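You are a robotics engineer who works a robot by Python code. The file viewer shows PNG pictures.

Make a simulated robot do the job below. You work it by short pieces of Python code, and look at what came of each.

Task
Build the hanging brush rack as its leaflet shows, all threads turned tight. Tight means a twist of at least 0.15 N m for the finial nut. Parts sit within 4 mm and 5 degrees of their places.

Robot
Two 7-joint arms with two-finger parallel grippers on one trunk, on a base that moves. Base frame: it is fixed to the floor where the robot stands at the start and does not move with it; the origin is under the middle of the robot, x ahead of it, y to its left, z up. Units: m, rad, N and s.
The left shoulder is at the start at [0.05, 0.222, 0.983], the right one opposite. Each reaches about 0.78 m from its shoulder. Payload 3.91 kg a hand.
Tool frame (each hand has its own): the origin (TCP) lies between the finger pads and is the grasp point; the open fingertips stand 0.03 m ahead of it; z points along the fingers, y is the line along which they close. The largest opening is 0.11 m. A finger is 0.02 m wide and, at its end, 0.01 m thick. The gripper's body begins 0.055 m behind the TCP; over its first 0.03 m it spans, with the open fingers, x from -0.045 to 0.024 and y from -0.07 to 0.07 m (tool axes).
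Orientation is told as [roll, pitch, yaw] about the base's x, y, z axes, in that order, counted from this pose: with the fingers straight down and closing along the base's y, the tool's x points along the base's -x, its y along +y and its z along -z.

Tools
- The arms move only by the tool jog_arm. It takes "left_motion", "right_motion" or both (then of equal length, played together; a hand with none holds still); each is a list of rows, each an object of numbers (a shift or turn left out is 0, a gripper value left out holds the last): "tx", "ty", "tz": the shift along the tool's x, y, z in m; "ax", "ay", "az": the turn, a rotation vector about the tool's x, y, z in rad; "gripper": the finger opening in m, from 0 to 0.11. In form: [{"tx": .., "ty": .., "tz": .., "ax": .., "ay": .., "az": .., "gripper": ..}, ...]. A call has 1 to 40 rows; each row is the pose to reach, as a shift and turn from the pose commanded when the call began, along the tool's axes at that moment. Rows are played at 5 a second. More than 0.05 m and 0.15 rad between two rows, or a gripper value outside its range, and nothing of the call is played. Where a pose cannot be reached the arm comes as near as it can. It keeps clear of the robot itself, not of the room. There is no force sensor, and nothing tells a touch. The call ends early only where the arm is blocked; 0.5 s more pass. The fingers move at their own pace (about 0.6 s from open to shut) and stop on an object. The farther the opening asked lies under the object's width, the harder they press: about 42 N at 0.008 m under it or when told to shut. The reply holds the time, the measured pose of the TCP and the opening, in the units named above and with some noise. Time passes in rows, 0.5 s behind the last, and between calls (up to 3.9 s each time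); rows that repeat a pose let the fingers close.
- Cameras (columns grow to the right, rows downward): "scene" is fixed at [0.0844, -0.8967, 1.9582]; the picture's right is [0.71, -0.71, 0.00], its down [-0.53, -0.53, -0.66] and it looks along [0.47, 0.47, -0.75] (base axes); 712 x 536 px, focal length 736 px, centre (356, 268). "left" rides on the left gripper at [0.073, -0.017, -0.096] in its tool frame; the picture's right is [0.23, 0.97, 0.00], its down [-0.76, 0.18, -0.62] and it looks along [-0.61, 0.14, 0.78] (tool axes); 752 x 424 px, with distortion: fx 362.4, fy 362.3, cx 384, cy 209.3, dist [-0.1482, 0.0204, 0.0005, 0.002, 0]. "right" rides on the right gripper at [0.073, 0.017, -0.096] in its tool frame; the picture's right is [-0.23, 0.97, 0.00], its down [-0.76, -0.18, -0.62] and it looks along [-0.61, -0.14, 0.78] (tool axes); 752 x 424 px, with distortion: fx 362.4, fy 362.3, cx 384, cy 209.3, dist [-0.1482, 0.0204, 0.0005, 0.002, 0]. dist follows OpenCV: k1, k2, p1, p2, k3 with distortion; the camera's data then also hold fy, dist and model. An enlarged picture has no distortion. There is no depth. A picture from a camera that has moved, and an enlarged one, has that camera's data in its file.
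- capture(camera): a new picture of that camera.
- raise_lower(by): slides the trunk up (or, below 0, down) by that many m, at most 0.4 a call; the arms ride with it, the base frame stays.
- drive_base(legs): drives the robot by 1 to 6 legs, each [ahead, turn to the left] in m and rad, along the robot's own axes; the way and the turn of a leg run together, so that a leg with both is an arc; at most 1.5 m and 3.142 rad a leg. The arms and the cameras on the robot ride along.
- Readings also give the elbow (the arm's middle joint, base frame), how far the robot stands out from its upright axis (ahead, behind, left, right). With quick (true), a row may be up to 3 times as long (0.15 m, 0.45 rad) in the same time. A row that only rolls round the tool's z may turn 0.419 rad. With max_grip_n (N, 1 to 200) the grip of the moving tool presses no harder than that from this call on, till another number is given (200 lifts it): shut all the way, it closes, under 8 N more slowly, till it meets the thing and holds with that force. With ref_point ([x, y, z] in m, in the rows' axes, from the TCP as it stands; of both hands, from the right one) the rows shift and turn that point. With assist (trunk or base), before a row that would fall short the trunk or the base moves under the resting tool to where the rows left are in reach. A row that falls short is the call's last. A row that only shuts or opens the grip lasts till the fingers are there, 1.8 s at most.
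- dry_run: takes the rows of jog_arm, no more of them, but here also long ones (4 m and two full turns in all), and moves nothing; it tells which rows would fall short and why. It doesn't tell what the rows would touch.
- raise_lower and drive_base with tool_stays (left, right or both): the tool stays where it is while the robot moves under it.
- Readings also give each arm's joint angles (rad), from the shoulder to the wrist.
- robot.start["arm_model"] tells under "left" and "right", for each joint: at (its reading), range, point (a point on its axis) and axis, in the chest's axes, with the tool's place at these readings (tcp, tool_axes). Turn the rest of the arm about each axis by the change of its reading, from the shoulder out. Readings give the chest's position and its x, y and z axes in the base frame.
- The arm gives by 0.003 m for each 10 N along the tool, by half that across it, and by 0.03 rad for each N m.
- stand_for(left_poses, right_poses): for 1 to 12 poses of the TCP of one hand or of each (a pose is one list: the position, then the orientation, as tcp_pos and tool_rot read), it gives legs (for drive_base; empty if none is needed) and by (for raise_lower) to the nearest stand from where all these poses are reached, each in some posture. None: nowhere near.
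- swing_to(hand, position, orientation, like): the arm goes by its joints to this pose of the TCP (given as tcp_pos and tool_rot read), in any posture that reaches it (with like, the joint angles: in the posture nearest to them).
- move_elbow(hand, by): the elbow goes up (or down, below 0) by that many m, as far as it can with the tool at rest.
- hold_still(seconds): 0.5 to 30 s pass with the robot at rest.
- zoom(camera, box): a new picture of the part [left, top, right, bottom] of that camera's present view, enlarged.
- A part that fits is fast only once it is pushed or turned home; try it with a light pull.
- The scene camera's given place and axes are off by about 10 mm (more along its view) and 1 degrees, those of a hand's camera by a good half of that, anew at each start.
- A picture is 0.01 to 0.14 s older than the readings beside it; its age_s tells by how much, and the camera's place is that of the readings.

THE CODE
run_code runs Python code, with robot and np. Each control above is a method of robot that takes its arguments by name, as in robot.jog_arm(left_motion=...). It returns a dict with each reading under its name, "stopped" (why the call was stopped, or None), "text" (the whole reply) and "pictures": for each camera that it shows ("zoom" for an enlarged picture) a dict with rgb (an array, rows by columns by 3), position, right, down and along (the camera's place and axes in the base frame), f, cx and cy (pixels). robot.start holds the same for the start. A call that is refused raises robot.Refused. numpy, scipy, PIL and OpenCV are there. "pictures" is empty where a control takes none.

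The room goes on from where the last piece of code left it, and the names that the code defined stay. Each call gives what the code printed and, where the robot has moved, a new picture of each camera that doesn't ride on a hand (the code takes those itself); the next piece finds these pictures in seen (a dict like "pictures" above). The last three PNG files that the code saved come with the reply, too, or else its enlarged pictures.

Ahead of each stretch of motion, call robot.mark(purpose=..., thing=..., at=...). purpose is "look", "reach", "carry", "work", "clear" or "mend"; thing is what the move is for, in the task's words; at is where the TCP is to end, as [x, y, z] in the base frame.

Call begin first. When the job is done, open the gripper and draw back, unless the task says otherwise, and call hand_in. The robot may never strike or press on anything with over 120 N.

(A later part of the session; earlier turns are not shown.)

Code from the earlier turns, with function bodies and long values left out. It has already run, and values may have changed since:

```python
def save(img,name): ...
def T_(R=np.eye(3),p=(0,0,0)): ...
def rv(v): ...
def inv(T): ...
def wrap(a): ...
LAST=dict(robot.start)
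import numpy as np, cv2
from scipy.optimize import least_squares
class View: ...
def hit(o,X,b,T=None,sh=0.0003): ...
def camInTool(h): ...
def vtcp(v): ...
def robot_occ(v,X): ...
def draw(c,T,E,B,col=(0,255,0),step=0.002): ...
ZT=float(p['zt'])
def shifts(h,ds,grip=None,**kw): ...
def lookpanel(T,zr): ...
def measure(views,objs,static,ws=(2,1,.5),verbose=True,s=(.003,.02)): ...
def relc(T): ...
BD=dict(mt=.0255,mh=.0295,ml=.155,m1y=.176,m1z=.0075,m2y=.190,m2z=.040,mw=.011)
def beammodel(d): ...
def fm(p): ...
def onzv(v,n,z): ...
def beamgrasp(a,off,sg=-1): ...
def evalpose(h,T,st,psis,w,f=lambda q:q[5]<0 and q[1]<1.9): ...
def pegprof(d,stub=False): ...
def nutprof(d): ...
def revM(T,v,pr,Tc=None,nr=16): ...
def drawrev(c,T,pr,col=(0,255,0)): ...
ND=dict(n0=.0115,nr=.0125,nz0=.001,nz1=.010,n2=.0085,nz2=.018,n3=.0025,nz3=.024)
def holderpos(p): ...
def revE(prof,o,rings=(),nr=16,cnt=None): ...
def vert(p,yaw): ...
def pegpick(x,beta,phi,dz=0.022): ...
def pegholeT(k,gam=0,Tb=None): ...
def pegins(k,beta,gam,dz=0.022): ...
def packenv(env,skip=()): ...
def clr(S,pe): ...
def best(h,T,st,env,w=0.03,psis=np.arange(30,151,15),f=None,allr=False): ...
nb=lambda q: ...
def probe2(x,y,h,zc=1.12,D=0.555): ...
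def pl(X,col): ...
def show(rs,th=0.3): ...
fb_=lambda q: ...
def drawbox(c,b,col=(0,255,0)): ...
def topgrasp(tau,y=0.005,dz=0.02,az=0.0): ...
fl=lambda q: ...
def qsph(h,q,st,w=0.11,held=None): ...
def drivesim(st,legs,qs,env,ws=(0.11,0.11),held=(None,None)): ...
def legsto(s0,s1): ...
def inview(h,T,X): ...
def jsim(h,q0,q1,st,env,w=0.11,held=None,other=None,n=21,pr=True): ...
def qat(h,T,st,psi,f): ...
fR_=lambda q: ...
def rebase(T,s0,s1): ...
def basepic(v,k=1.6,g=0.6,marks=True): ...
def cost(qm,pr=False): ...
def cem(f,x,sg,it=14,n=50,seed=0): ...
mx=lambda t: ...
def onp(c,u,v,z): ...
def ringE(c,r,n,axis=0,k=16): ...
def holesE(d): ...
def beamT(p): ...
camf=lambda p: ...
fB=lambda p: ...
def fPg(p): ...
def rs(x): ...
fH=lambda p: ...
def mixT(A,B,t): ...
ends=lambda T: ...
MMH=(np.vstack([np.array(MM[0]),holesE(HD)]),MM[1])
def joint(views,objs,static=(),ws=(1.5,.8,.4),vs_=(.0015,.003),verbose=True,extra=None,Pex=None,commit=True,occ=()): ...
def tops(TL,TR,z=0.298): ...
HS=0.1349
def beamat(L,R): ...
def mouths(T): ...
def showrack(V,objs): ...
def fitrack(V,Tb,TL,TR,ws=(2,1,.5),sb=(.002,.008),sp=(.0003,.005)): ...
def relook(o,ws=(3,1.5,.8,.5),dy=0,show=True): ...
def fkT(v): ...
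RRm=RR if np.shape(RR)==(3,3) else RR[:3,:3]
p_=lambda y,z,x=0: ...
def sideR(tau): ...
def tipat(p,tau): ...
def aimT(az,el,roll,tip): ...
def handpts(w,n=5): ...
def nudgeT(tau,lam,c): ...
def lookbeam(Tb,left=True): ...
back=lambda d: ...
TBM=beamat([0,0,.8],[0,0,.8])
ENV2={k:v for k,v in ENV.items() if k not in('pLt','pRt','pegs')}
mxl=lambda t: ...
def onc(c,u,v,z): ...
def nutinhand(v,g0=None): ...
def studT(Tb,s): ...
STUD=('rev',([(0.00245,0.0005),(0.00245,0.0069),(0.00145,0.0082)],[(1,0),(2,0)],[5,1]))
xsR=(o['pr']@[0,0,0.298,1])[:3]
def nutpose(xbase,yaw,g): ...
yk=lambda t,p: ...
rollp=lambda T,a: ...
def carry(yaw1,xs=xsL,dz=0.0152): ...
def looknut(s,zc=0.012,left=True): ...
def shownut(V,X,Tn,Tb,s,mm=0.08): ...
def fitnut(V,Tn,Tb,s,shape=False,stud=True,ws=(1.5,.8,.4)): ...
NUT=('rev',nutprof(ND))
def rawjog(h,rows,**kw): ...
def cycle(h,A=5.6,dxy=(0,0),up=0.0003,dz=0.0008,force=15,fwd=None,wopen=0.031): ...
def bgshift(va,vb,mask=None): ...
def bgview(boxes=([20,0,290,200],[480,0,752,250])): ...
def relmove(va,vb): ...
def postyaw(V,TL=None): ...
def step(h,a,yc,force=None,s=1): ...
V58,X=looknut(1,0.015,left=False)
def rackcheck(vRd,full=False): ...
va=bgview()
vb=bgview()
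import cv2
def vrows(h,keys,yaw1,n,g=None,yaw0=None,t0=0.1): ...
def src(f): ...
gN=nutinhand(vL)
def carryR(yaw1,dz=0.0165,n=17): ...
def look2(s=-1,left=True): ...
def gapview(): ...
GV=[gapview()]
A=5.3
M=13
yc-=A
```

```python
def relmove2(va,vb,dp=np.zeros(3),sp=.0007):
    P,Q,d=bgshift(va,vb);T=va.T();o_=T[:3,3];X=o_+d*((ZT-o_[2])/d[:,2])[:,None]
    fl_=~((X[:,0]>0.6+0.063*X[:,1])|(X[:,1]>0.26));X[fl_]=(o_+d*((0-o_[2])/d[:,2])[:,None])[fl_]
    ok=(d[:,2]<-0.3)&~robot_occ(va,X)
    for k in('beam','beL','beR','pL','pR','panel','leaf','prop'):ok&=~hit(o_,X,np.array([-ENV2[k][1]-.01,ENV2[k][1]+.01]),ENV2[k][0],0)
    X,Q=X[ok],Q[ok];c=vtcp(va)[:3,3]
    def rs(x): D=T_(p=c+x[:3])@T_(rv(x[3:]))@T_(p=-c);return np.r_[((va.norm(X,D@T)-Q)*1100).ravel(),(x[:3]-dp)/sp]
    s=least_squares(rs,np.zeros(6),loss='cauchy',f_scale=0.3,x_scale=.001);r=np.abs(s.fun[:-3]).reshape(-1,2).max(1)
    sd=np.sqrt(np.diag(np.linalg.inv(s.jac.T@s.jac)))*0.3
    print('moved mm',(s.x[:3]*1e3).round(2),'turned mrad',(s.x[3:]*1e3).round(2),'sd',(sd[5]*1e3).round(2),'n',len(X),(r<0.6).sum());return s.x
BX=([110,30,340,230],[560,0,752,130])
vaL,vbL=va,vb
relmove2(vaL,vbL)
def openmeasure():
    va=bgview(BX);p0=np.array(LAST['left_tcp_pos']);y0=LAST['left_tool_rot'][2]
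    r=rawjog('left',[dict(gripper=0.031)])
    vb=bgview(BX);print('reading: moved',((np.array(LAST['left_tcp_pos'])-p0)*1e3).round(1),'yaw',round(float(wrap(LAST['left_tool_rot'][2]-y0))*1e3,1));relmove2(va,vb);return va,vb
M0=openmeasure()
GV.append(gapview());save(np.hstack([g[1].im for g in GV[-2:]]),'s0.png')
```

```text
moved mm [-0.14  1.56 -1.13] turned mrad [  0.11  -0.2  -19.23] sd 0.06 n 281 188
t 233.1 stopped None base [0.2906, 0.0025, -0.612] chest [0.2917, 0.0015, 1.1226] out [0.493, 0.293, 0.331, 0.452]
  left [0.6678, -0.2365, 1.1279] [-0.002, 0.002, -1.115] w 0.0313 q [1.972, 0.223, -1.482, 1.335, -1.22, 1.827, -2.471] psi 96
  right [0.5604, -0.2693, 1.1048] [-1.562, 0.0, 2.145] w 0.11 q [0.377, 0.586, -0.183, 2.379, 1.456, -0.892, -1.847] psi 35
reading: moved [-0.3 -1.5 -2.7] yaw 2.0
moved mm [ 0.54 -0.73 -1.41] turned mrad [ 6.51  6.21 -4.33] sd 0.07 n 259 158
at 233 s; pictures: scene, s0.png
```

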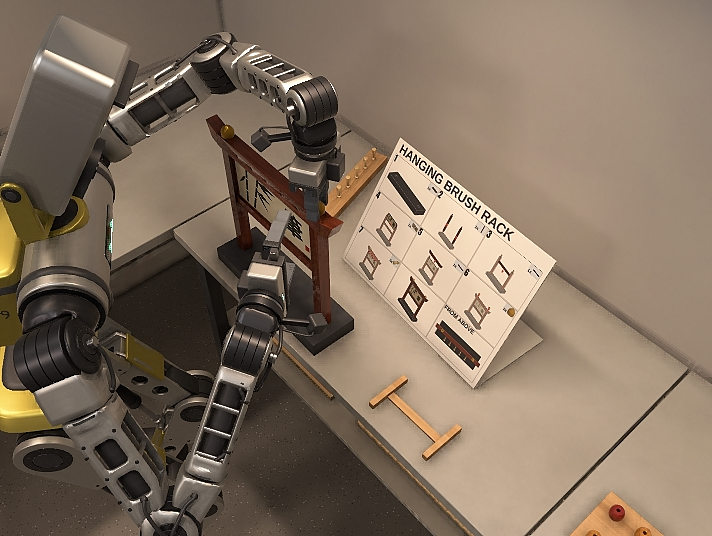

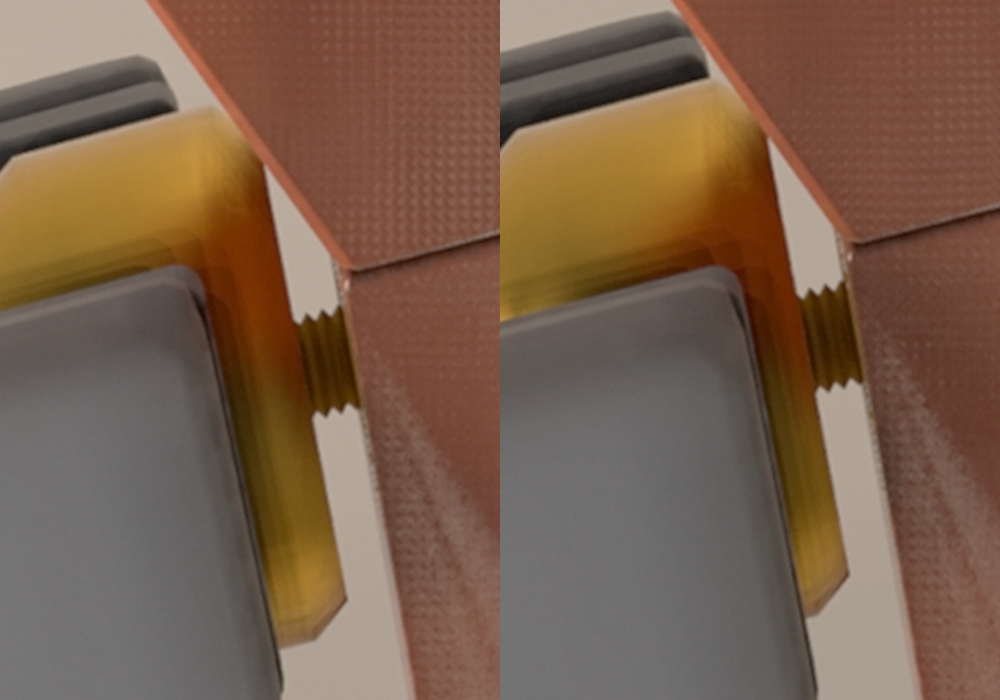

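```python
vL=View('left').cover([300,60,500,240],4);g=nutinhand(vL,T_(np.diag([1.,-1,-1]),[0,0,0.0322]))
def cycle2(h,A=5.6,dxy=(0,0),up=0.0003,dz=0.0007,force=15,fwd=None,wopen=0.031,isopen=False):
    fwd=A if fwd is None else fwd;N=int(np.ceil(A/0.41));M=int(np.ceil(fwd/0.41))
    rows=([] if isopen else [dict(gripper=wopen)])+[dict(tx=dxy[0]*min(1,k/4),ty=dxy[1]*min(1,k/4),tz=-up*min(1,k/4),az=-A*k/N) for k in range(1,N+1)]
    rows+=[dict(tx=dxy[0],ty=dxy[1],tz=-up,az=-A,gripper=0.0)]+[dict(tx=dxy[0],ty=dxy[1],tz=-up+dz*k/M,az=-A+fwd*k/M) for k in range(1,M+1)]
    return rawjog(h,rows,max_grip_n=force)
print(g[:3,3]*1e3)
if np.hypot(*g[:2,3])<0.0015:
    r=cycle2('left',up=0.0015,isopen=True)
    GV.append(gapview());save(np.hstack([g_[1].im for g_ in GV[-2:]]),'s0.png')
```

```text
left [84] 
  n [ 1.24 -0.54  1.98  9.66  1.08 -0.  ] sd [0.35 0.13 0.51 9.25 9.66 0.1 ]
nut in tool [ 1.244  0.543 30.217] [ 0.001  0.01  -1.   ]
[ 1.244  0.543 30.217]
t 240.2 stopped None base [0.2906, 0.0024, -0.612] chest [0.2913, 0.0019, 1.1251] out [0.493, 0.293, 0.329, 0.452]
  left [0.6684, -0.2365, 1.1299] [0.003, 0.002, -1.114] w 0.0234 q [2.005, 0.222, -1.532, 1.333, -1.185, 1.796, -2.485] psi 99
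  right [0.5606, -0.2694, 1.1045] [-1.562, 0.0, 2.145] w 0.11 q [0.37, 0.586, -0.183, 2.379, 1.456, -0.89, -1.855] psi 35
at 240 s; pictures: scene, s0.png
```

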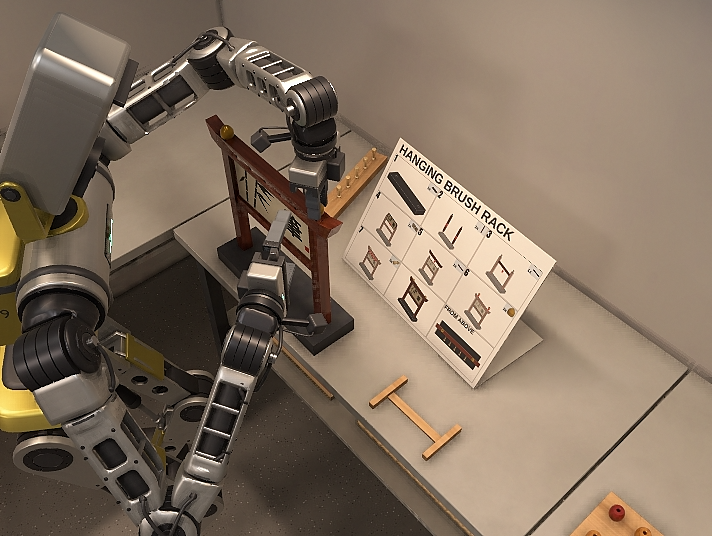

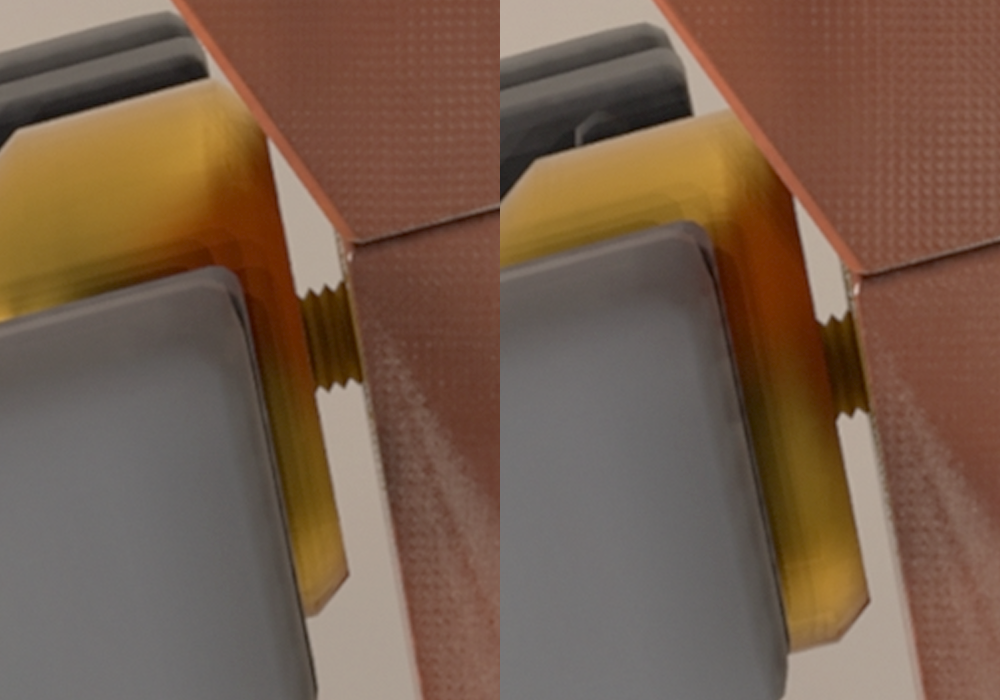

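```python
vL=View('left').cover([300,60,500,240],4);g=nutinhand(vL,T_(np.diag([1.,-1,-1]),[0.003,0,0.033]))
M1=openmeasure()
vL=View('left').cover([300,60,500,240],4)
T=vtcp(vL);o=joint([vL],{'n':(T@T_(np.diag([1.,-1,-1]),[0.002,0,0.032]),NUT,([.003,.003,.001],[.003,.003,1e-4]))},[],ws=(3,1.5,.8,.4),vs_=None);g=inv(T)@o['n'];print(g[:3,3]*1e3)
c=vL.at(o['n'][:3,3]+[0,0,.012],0.1,(500,700),0.7);drawrev(c,o['n'],nutprof(ND))
GV.append(gapview());save(np.hstack([g_[1].im for g_ in GV[-2:]]+[c.im]),'s0.png')
```

```text
left [45] 
  n [-0.59  0.06 -0.2  -1.27  0.71 -0.  ] sd [0.35 0.15 0.55 9.66 9.67 0.1 ]
nut in tool [ 2.412 -0.055 33.199] [ 0.001 -0.001 -1.   ]
t 240.8 stopped None base [0.2906, 0.0025, -0.612] chest [0.2911, 0.002, 1.1251] out [0.492, 0.293, 0.329, 0.452]
  left [0.6674, -0.2356, 1.1298] [0.005, 0.002, -1.117] w 0.0306 q [2.005, 0.223, -1.531, 1.339, -1.185, 1.796, -2.484] psi 99
  right [0.5605, -0.2693, 1.1047] [-1.562, 0.0, 2.145] w 0.11 q [0.37, 0.586, -0.183, 2.379, 1.456, -0.89, -1.855] psi 35
reading: moved [-1.   0.9 -0.1] yaw -3.0
moved mm [-0.81  0.66  0.07] turned mrad [  1.36   0.52 -15.75] sd 0.07 n 253 95
  left [84] 
  n [-1.02 -1.75 -0.31  0.11  0.16 -0.  ] sd [0.36 0.14 0.54 2.98 2.99 0.1 ]
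[ 0.982  1.747 32.31 ]
at 241 s; pictures: scene, s0.png
```

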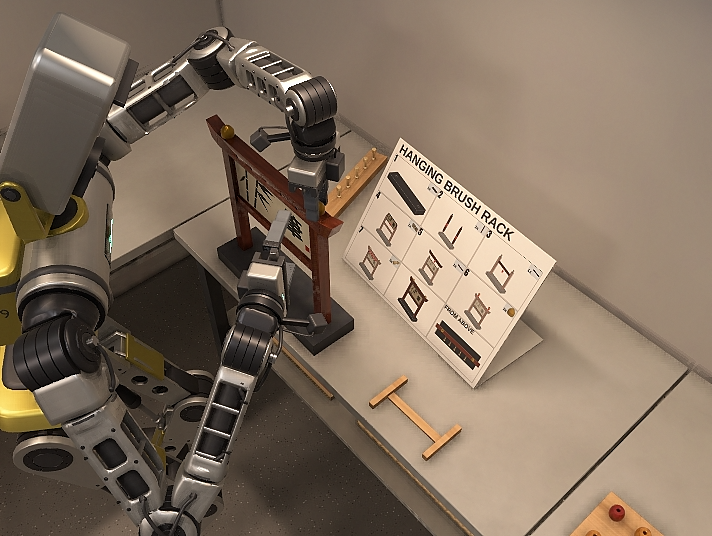

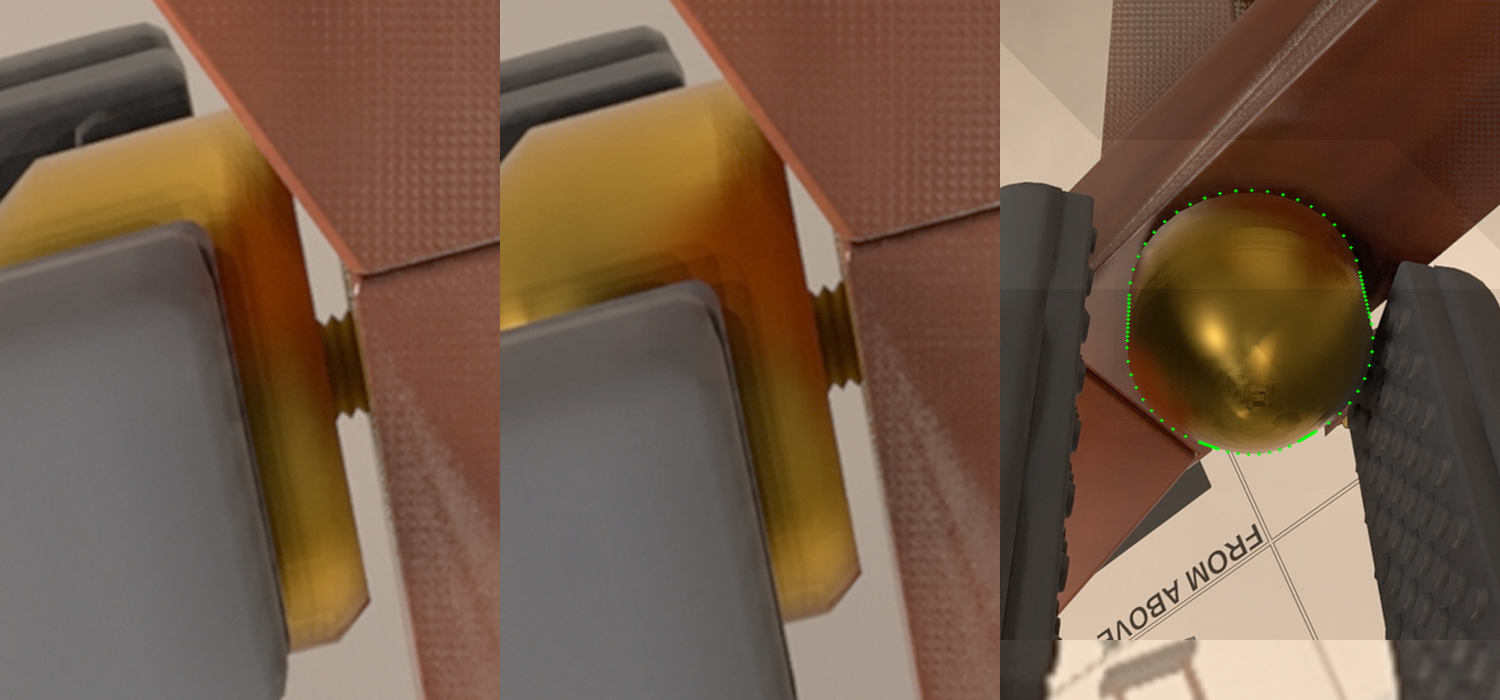

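```python
relmove2(M0[0],M1[0],sp=.002);relmove2(M0[1],M1[1],sp=.002)
r=cycle2('left',up=0.0004,dxy=(0.001,0.0011),isopen=True)
vE3=bgview(BX);rd3=dict(LAST);relmove2(M0[0],vE3,sp=.002)
vL=View('left').cover([300,60,500,240],4);g=nutinhand(vL,T_(np.diag([1.,-1,-1]),[0.001,0,0.033]))
GV.append(gapview());save(np.hstack([g_[1].im for g_ in GV[-2:]]),'s0.png')
```

```text
moved mm [ 0.33 -1.61 -0.36] turned mrad [ 5.73 -0.31  8.57] sd 0.07 n 257 144
moved mm [-0.98 -0.15  1.09] turned mrad [ 0.53 -6.   -2.91] sd 0.06 n 267 220
t 247.8 stopped None base [0.2906, 0.0025, -0.612] chest [0.2918, 0.0005, 1.1233] out [0.492, 0.293, 0.332, 0.452]
  left [0.6687, -0.2353, 1.1302] [-0.001, -0.005, -1.112] w 0.0237 q [2.007, 0.234, -1.531, 1.344, -1.182, 1.792, -2.482] psi 99
  right [0.5606, -0.2693, 1.1048] [-1.562, 0.0, 2.145] w 0.11 q [0.375, 0.586, -0.183, 2.379, 1.456, -0.892, -1.848] psi 35
moved mm [ 1.33  0.79 -0.08] turned mrad [1.26 3.95 1.19] sd 0.06 n 261 188
  left [45] 
  n [-0.9   0.1  -0.71 -2.04  0.09 -0.  ] sd [0.36 0.15 0.56 9.63 9.68 0.1 ]
nut in tool [ 0.096 -0.104 33.712] [ 0.    -0.002 -1.   ]
at 248 s; pictures: scene, s0.png
```

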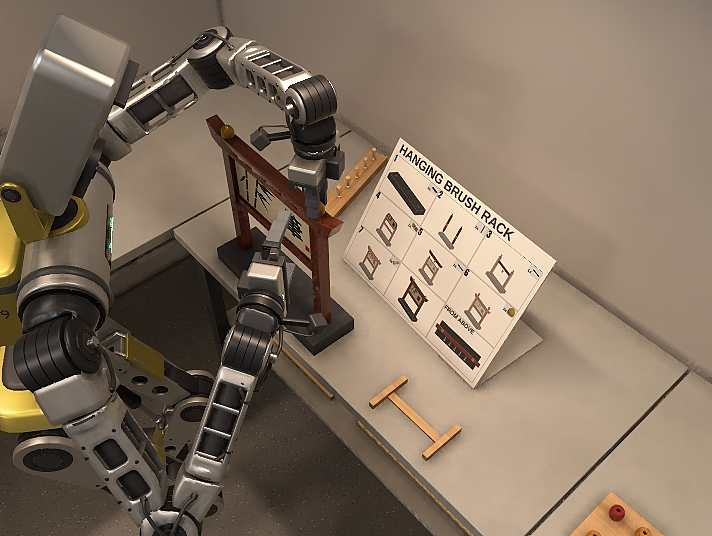

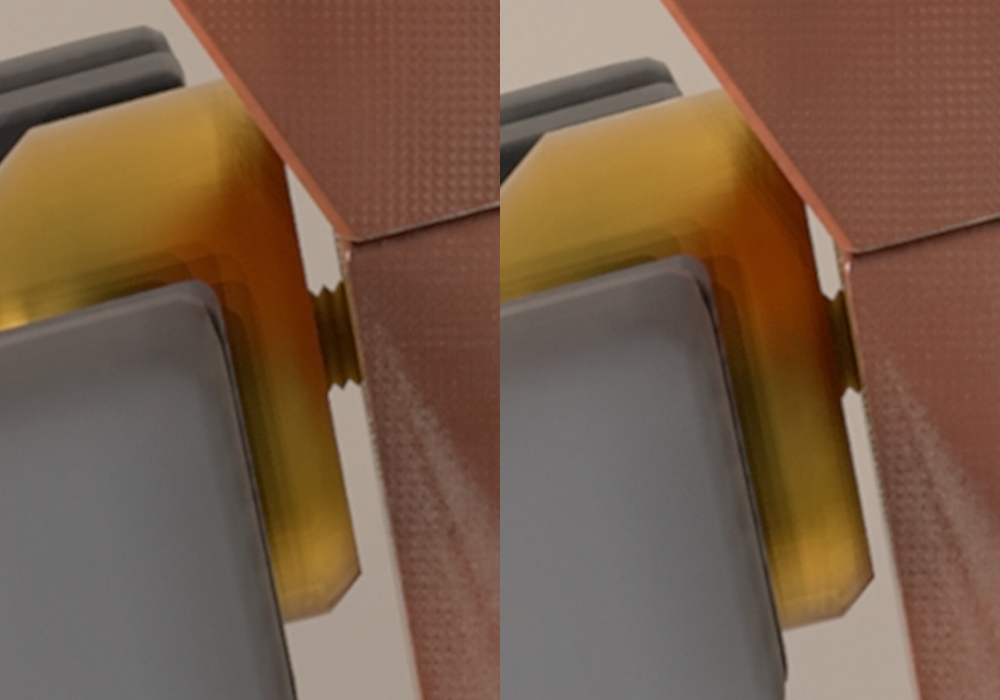

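```python
r=cycle2('left',up=0.0005)
vE4=bgview(BX);rd4=dict(LAST);relmove2(M0[0],vE4,sp=.002)
vL=View('left').cover([300,60,500,240],4);g=nutinhand(vL,T_(np.diag([1.,-1,-1]),[0.001,0,0.034]))
GV.append(gapview());save(np.hstack([g_[1].im for g_ in GV[-2:]]),'s0.png')
```

```text
t 255.5 stopped None base [0.2906, 0.0025, -0.612] chest [0.2917, 0.0005, 1.1236] out [0.492, 0.293, 0.333, 0.452]
  left [0.6688, -0.2356, 1.1297] [0.001, -0.005, -1.112] w 0.0237 q [1.998, 0.232, -1.52, 1.346, -1.196, 1.799, -2.478] psi 99
  right [0.5605, -0.2693, 1.1048] [-1.562, 0.0, 2.145] w 0.11 q [0.374, 0.586, -0.183, 2.379, 1.456, -0.89, -1.85] psi 35
moved mm [ 1.46  0.6  -0.66] turned mrad [0.14 1.89 6.67] sd 0.06 n 255 173
  left [45] 
  n [-0.68  0.08 -0.22 -1.69 -0.1  -0.  ] sd [0.35 0.15 0.55 9.63 9.68 0.1 ]
nut in tool [ 0.316 -0.083 34.216] [-0.    -0.002 -1.   ]
at 255 s; pictures: scene, s0.png
```

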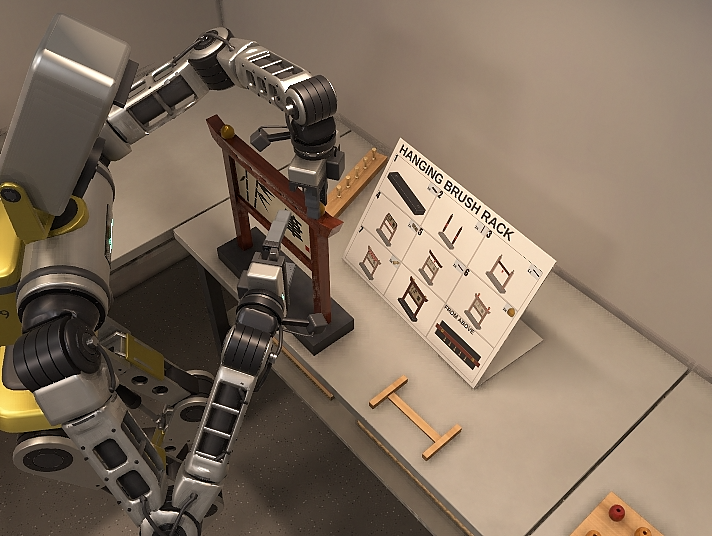

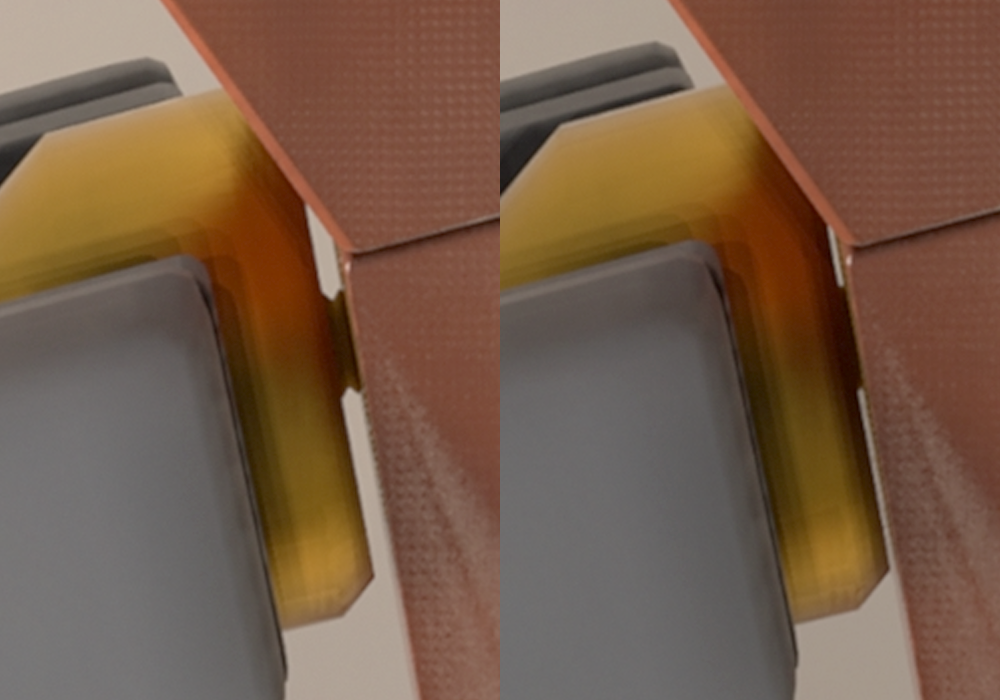

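```python
def nutpic(n=4):
    ims=[robot.zoom(camera='left',box=[336,120,461,191])['pictures']['zoom'] for i in range(n)]
    return np.mean([i['rgb'].astype(np.float32) for i in ims],0),ims[0]
def hpimg(im,s=1.0,S=5,k=1800):
    g=im[...,:2].mean(2);b=cv2.GaussianBlur(g,(0,0),S);return np.clip(128+(cv2.GaussianBlur(g,(0,0),s)-b)/(b+10)*k,0,255)
NP=[nutpic()]
im=NP[0][0];br=np.clip((im/255)**0.55*255,0,255)
def sidepic(n=3):
    X=(TBM@[0,-HS,BD['mh']+.012,1])[:3];v=View('right');v.d=V58[0].d.copy();u=v.n2b(v.norm(X[None]))[0] if hasattr(v,'n2b') else None
    box=[float(u[0]-62),float(u[1]-35),float(u[0]+63),float(u[1]+36)]
    ims=[robot.zoom(camera='right',box=box)['pictures']['zoom'] for i in range(n)]
    return np.mean([i['rgb'].astype(np.float32) for i in ims],0),ims[0]
SP=[sidepic()]
save(np.vstack([np.hstack([br,np.dstack([hpimg(im)]*3)]),np.hstack([SP[0][0],np.dstack([hpimg(SP[0][0])]*3)])]).astype(np.uint8),'s0.png')
```

```text
Traceback (most recent call last):
  File "code209", line 13, in <module>
    SP=[sidepic()]
        ~~~~~~~^^
  File "code209", line 11, in sidepic
    ims=[robot.zoom(camera='right',box=box)['pictures']['zoom'] for i in range(n)]
         ~~~~~~~~~~^^^^^^^^^^^^^^^^^^^^^^^^
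Refused: -0.8744248914642583 is not a number from 0 to 424
at 255 s; pictures: 1886_zoom.png, 1887_zoom.png, 1888_zoom.png
```

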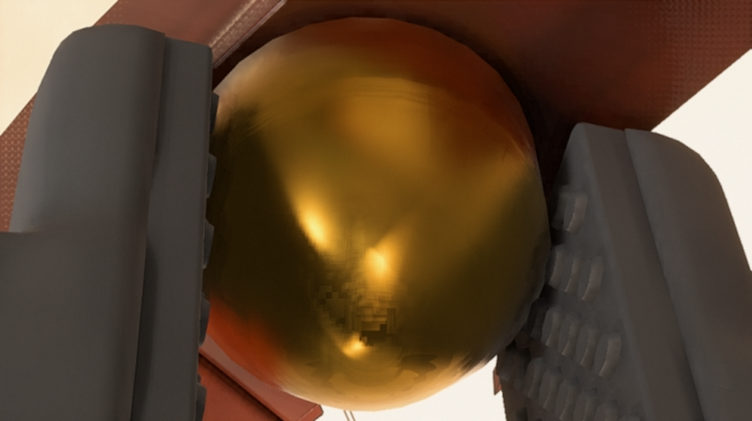

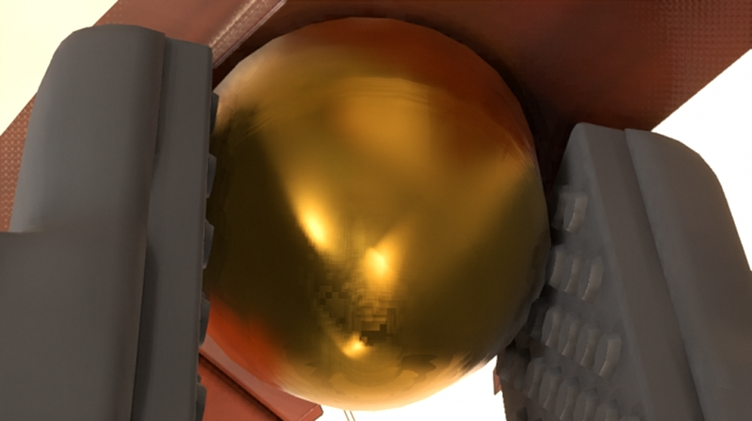

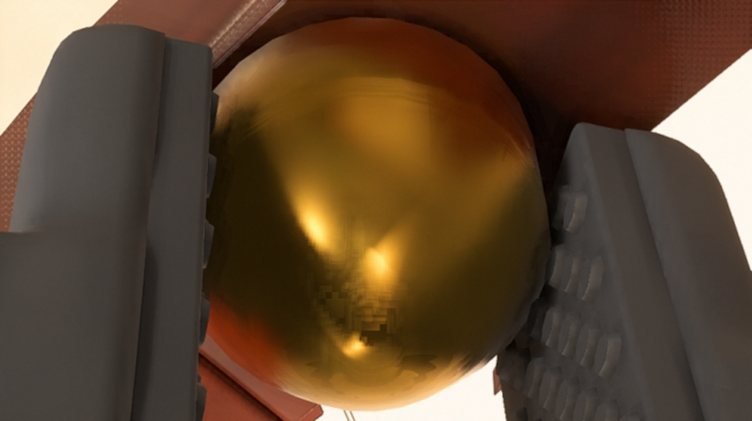

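```python
from scipy.ndimage import map_coordinates,gaussian_filter1d
def facets(NPi,g,show=False):
    im,z=NPi;Tc=camInTool('left');f=z['f'];cx,cy=z['cx'],z['cy']
    # zoom picture axes relative to base picture
    Tz=T_(np.stack([z['right'],z['down'],z['along']],1),z['position']);v=View('left');Tz=Tc@inv(v.T0)@Tz if not hasattr(facets,'Tz') else facets.Tz;facets.Tz=Tz
    def pr(P):
        Q=(P-Tz[:3,3])@Tz[:3,:3];return np.stack([cx+f*Q[...,0]/Q[...,2],cy+f*Q[...,1]/Q[...,2]],-1)
    out=[]
    for (rr,zz,a0,a1) in[(ND['nr'],ND['nz0'],-62,62),(ND['nr'],ND['nz1'],118,242)]:
        a=np.radians(np.arange(a0,a1,0.5));r=rr+np.linspace(-.0009,.0009,73)
        P=np.stack([g[0]+r[None]*np.cos(a)[:,None],g[1]+r[None]*np.sin(a)[:,None],np.full((len(a),len(r)),g[2]-zz)],-1);u=pr(P)
        I=np.stack([map_coordinates(np.log(im[...,c]+8),[u[...,1],u[...,0]],order=1) for c in range(3)],-1)
        G=(gaussian_filter1d(gaussian_filter1d(I,2,axis=0),2.5,axis=1,order=1)**2).sum(-1);k=G[:,4:-4].argmax(1)+4;i=np.arange(len(a))
        dk=0.5*(G[i,k-1]-G[i,k+1])/(G[i,k-1]-2*G[i,k]+G[i,k+1]-1e-12);e=(r[k]+dk*(r[1]-r[0])-rr)*1e3
        out.append((a,e,I))
    return out
F=facets(NP[0],g[:3,3])
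from PIL import Image,ImageDraw
def plotF(Fs):
    W=Image.new('RGB',(1500,260*len(Fs)),'white');D=ImageDraw.Draw(W)
    for j,F in enumerate(Fs):
        for i,(a,e,I) in enumerate(F):
            t=np.clip(np.exp(I)*1.6,0,255).transpose(1,0,2)[::-1].astype(np.uint8);W.paste(Image.fromarray(t).resize((len(a)*3,110)),(i*750,j*260))
            es=e-gaussian_filter1d(e,20,mode='nearest')
            D.line([(i*750+3*k,j*260+185-np.clip(es[k],-.12,.12)*600) for k in range(len(a))],fill='blue')
    save(np.array(W),'s0.png')
plotF([F])
```

```text
at 255 s; pictures: s0.png
```

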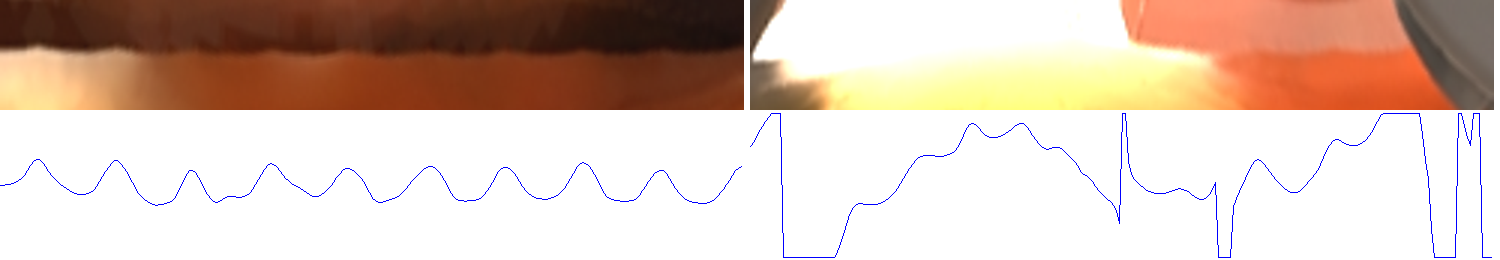

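```python
def phase(g=None,n=2):
    vL=View('left').cover([300,60,500,240],4)
    T=vtcp(vL);o=joint([vL],{'n':(T@T_(np.diag([1.,-1,-1]),[0.0003,0,0.034]),NUT,([.002,.001,.001],[.003,.003,1e-4]))},[],ws=(2,1,.5),vs_=None,verbose=False);g=(inv(T)@o['n'])[:3,3]
    P=nutpic(n);F=facets(P,g);a,e,I=F[0];es=np.clip(e-gaussian_filter1d(e,13,mode='nearest'),-.06,.06);c=(es*np.hanning(len(a))*np.exp(1j*28*a)).sum()/np.hanning(len(a)).sum()*2
    ph=np.angle(c)/28;print('nut in tool',(g*1e3).round(2),'facet phase %.3f amp %.3f'%(ph,abs(c)),'w',LAST['left_width']);return ph,F,P
PH=[phase()]
r=cycle2('left',A=3.65,fwd=3.2,up=0.0002,dz=0.0003,force=8)
PH.append(phase())
GV.append(gapview());save(np.hstack([g_[1].im for g_ in GV[-2:]]),'s1.png')
plotF([p[1] for p in PH])
TBM_=rackcheck(V58[0].d)
save(robot.capture(camera='left')['pictures']['left']['rgb'],'l.png')
```

```text
nut in tool [ 0.47 -0.09 34.  ] facet phase -0.068 amp 0.026 w 0.0237
t 260.9 stopped None base [0.2906, 0.0025, -0.612] chest [0.2918, 0.0004, 1.1235] out [0.49, 0.293, 0.331, 0.452]
  left [0.6686, -0.2352, 1.1291] [-0.001, -0.006, -0.661] w 0.0242 q [2.035, 0.234, -1.574, 1.347, -1.154, 1.763, -2.04] psi 102
  right [0.5605, -0.2693, 1.1047] [-1.562, 0.0, 2.145] w 0.11 q [0.374, 0.586, -0.183, 2.379, 1.456, -0.892, -1.85] psi 35
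nut in tool [ 0.56 -0.01 34.3 ] facet phase 0.006 amp 0.031 w 0.0242
beam ([array([-0.1 ,  0.09,  0.52]), array([0.49, 0.09, 0.18])], -0.5) base [-0.02 -0.01  0.  ] post yaws -30.0 -19.0
at 261 s; pictures: scene, s1.png, s0.png, l.png
```

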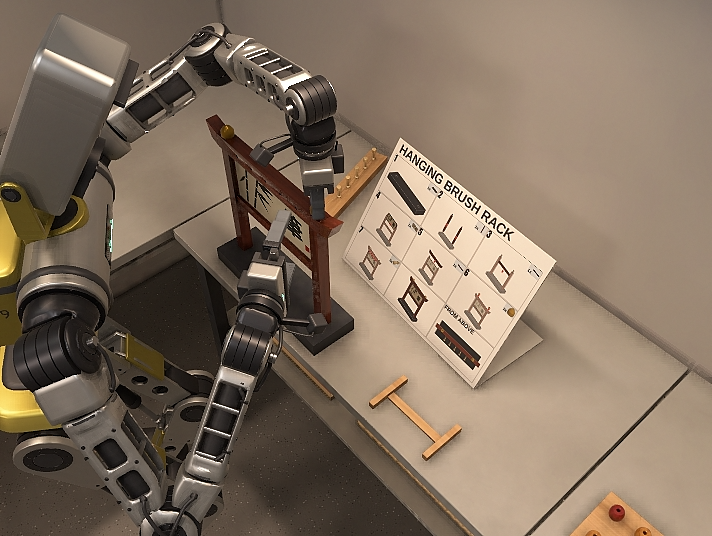

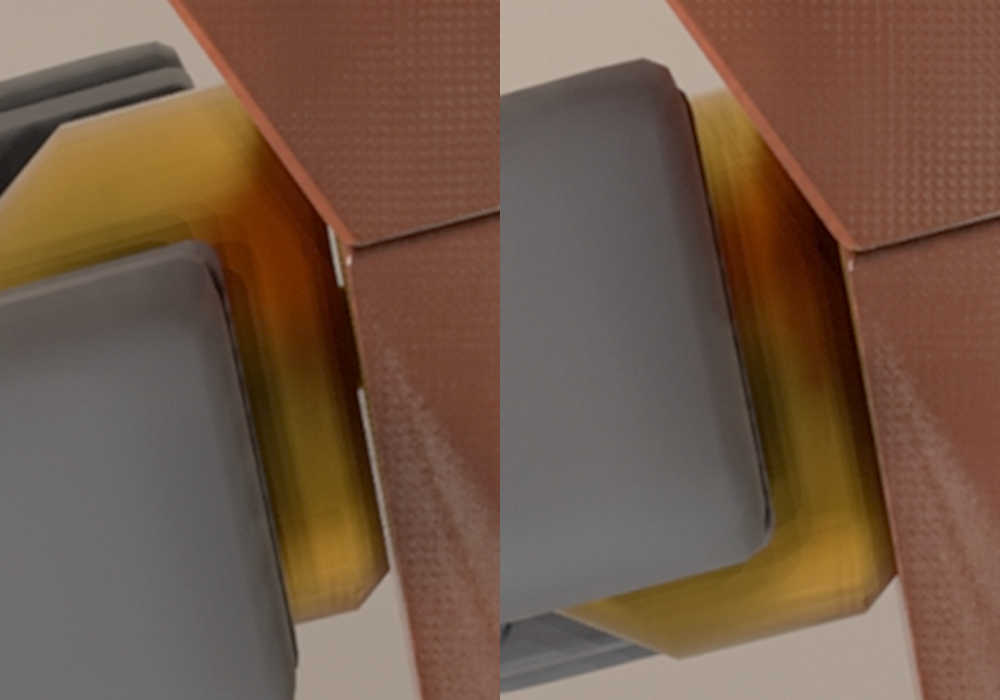

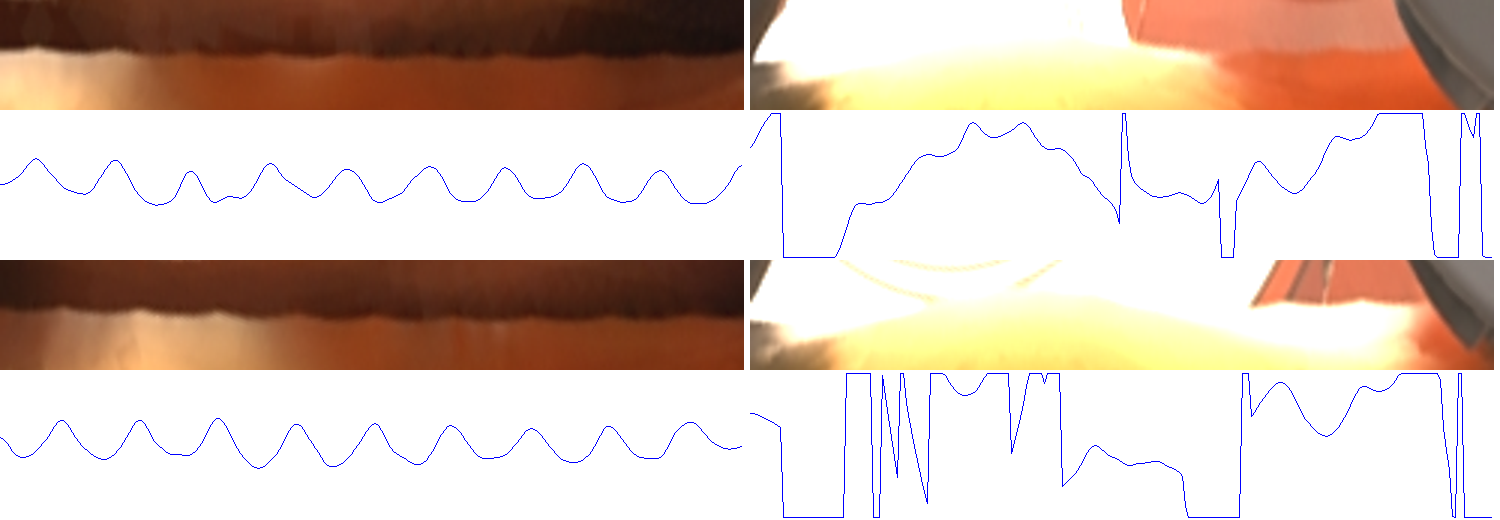

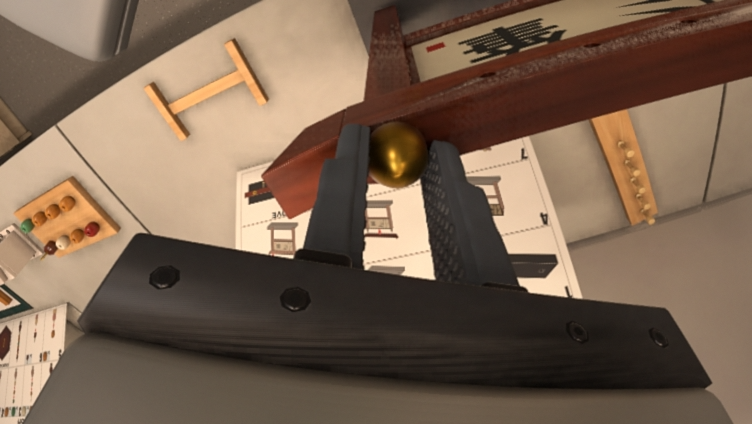

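```python
yc=float(LAST['left_tool_rot'][2])
for i in range(3):
    yc=step('left',0.15,yc,28);PH.append(phase())
    print('  slip in this step (mod .224): %.3f'%((PH[-2][0]-PH[-1][0]+0.03)%(2*np.pi/28)-0.03))
vE5=bgview(BX);relmove2(M0[0],vE5,sp=.002)
TBM_=rackcheck(V58[0].d)
plotF([p[1] for p in PH[-4:]])
```

```text
t 261.6 stopped None base [0.2906, 0.0025, -0.612] chest [0.2917, 0.0004, 1.1235] out [0.492, 0.293, 0.331, 0.452]
  left [0.6686, -0.2353, 1.1291] [-0.001, -0.005, -0.807] w 0.0239 q [2.021, 0.234, -1.555, 1.346, -1.168, 1.775, -2.18] psi 101
  right [0.5605, -0.2693, 1.1047] [-1.562, 0.0, 2.145] w 0.11 q [0.374, 0.586, -0.183, 2.379, 1.456, -0.892, -1.85] psi 35
lag mrad 4.0
nut in tool [ 0.55 -0.03 34.29] facet phase 0.002 amp 0.032 w 0.0239
  slip in this step (mod .224): 0.004
t 262.3 stopped None base [0.2906, 0.0024, -0.612] chest [0.2917, 0.0003, 1.1236] out [0.492, 0.293, 0.332, 0.452]
  left [0.6682, -0.2352, 1.1291] [0.001, -0.005, -0.957] w 0.0239 q [2.007, 0.234, -1.534, 1.349, -1.183, 1.787, -2.325] psi 99
  right [0.5605, -0.2695, 1.1047] [-1.562, 0.0, 2.145] w 0.11 q [0.374, 0.586, -0.183, 2.379, 1.456, -0.892, -1.85] psi 35
lag mrad 4.0
nut in tool [ 0.55 -0.01 34.32] facet phase 0.000 amp 0.030 w 0.0239
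  slip in this step (mod .224): 0.002
t 262.8 stopped None base [0.2906, 0.0025, -0.612] chest [0.2918, 0.0004, 1.1235] out [0.492, 0.293, 0.333, 0.452]
  left [0.6685, -0.2352, 1.1291] [0.0, -0.004, -1.104] w 0.0239 q [1.995, 0.234, -1.515, 1.347, -1.197, 1.799, -2.468] psi 98
  right [0.5605, -0.2694, 1.1046] [-1.562, 0.0, 2.145] w 0.11 q [0.374, 0.586, -0.183, 2.379, 1.456, -0.892, -1.85] psi 35
lag mrad 7.0
nut in tool [ 0.59 -0.08 34.14] facet phase 0.003 amp 0.032 w 0.0239
  slip in this step (mod .224): -0.003
moved mm [ 1.08  0.4  -0.87] turned mrad [-1.16  2.42  9.96] sd 0.06 n 258 165
beam ([array([0.02, 0.1 , 0.61]), array([0.47, 0.1 , 0.24])], -1.5) base [-0.02 -0.01 -0.01] post yaws -29.0 -20.0
at 263 s; pictures: scene, s0.png
```

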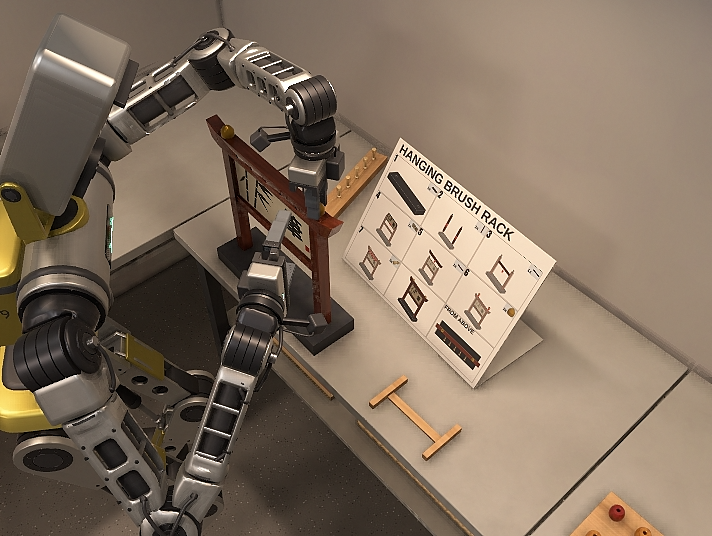

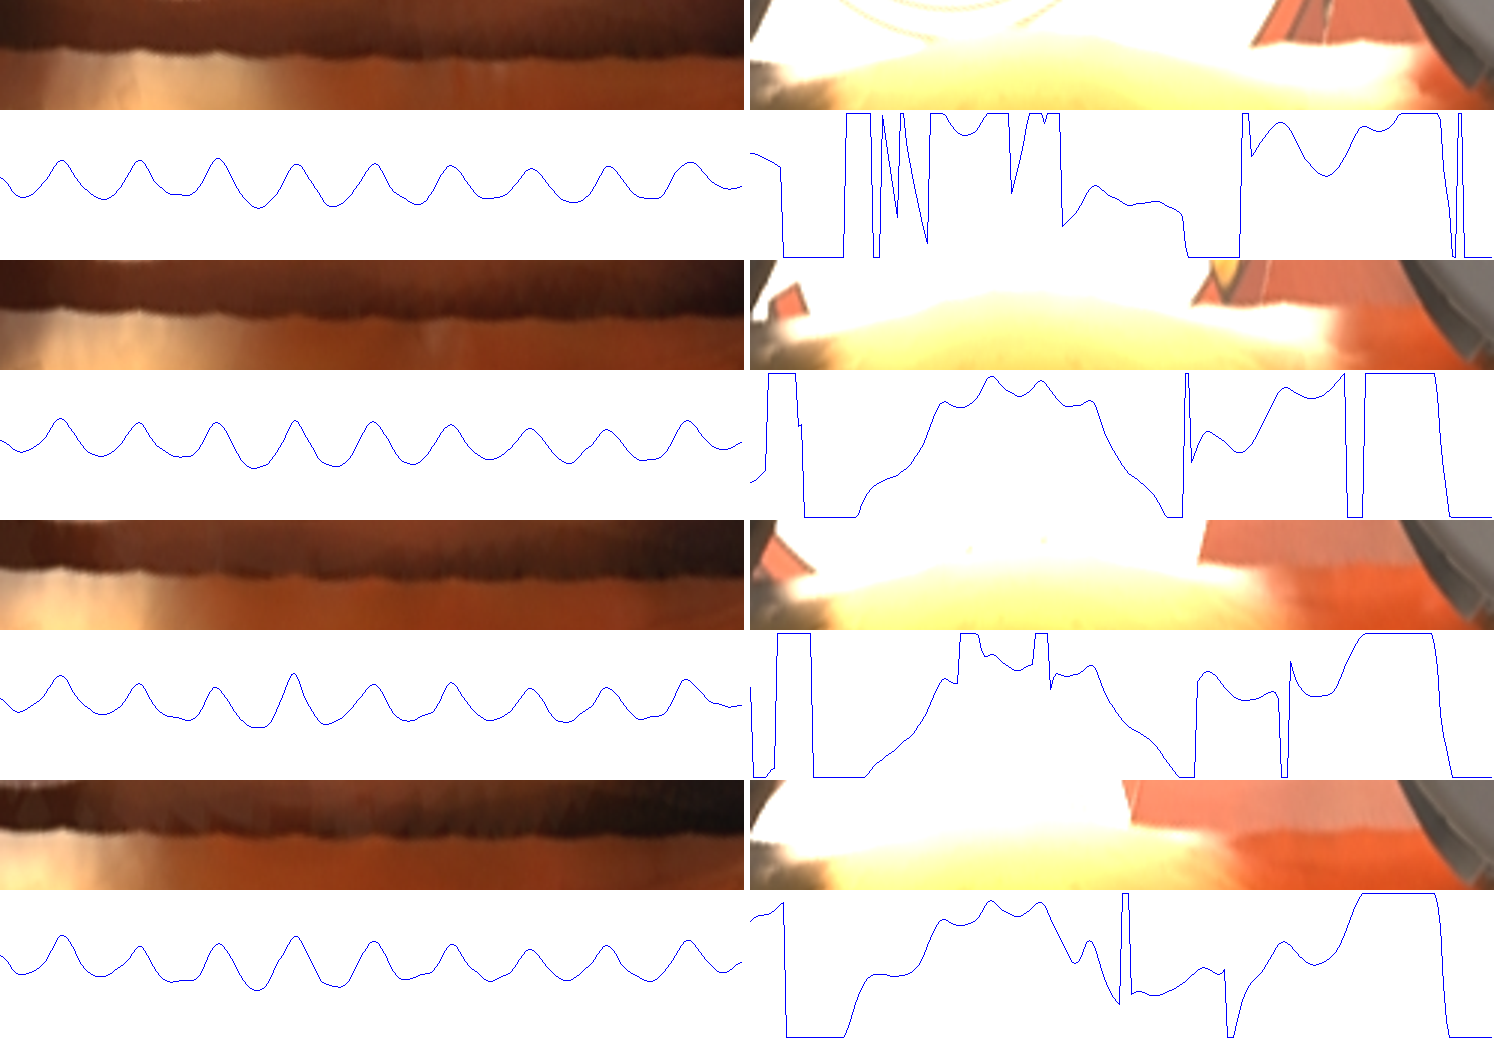

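```python
print(LAST["left joints allow a turn about the tool's z of"])
for i in range(2):
    yc=step('left',0.18,yc,28);PH.append(phase())
    print('  slip in this step (mod .224): %.3f'%((PH[-2][0]-PH[-1][0]+0.03)%(2*np.pi/28)-0.03))
TBM_=rackcheck(V58[0].d)
GV.append(gapview());save(np.hstack([g_[1].im for g_ in GV[-2:]]),'s1.png')
```

```text
[0.524, -5.934]
t 263.5 stopped None base [0.2906, 0.0024, -0.612] chest [0.2917, 0.0002, 1.1236] out [0.498, 0.293, 0.333, 0.452]
  left [0.6684, -0.2352, 1.1291] [0.002, -0.004, -1.287] w 0.0239 q [1.981, 0.232, -1.494, 1.347, -1.215, 1.815, -2.642] psi 97
  right [0.5605, -0.2695, 1.1047] [-1.562, 0.0, 2.145] w 0.11 q [0.374, 0.586, -0.183, 2.379, 1.456, -0.892, -1.85] psi 35
lag mrad 4.0
nut in tool [ 0.61 -0.03 33.9 ] facet phase -0.006 amp 0.034 w 0.0239
  slip in this step (mod .224): 0.009
t 264.3 stopped None base [0.2906, 0.0025, -0.612] chest [0.2917, 0.0004, 1.1235] out [0.503, 0.293, 0.333, 0.452]
  left [0.6686, -0.2354, 1.1291] [0.0, 0.0, -1.463] w 0.0239 q [1.965, 0.227, -1.473, 1.34, -1.229, 1.833, -2.819] psi 96
  right [0.5605, -0.2694, 1.1047] [-1.562, 0.0, 2.145] w 0.11 q [0.374, 0.586, -0.183, 2.379, 1.456, -0.892, -1.85] psi 35
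lag mrad 8.0
nut in tool [ 0.51 -0.01 34.2 ] facet phase -0.009 amp 0.033 w 0.0239
  slip in this step (mod .224): 0.003
beam ([array([0.35, 0.17, 0.54]), array([0.79, 0.17, 0.15])], -0.8) base [-0.02 -0.01 -0.02] post yaws -29.0 -20.0
at 264 s; pictures: scene, s1.png
```

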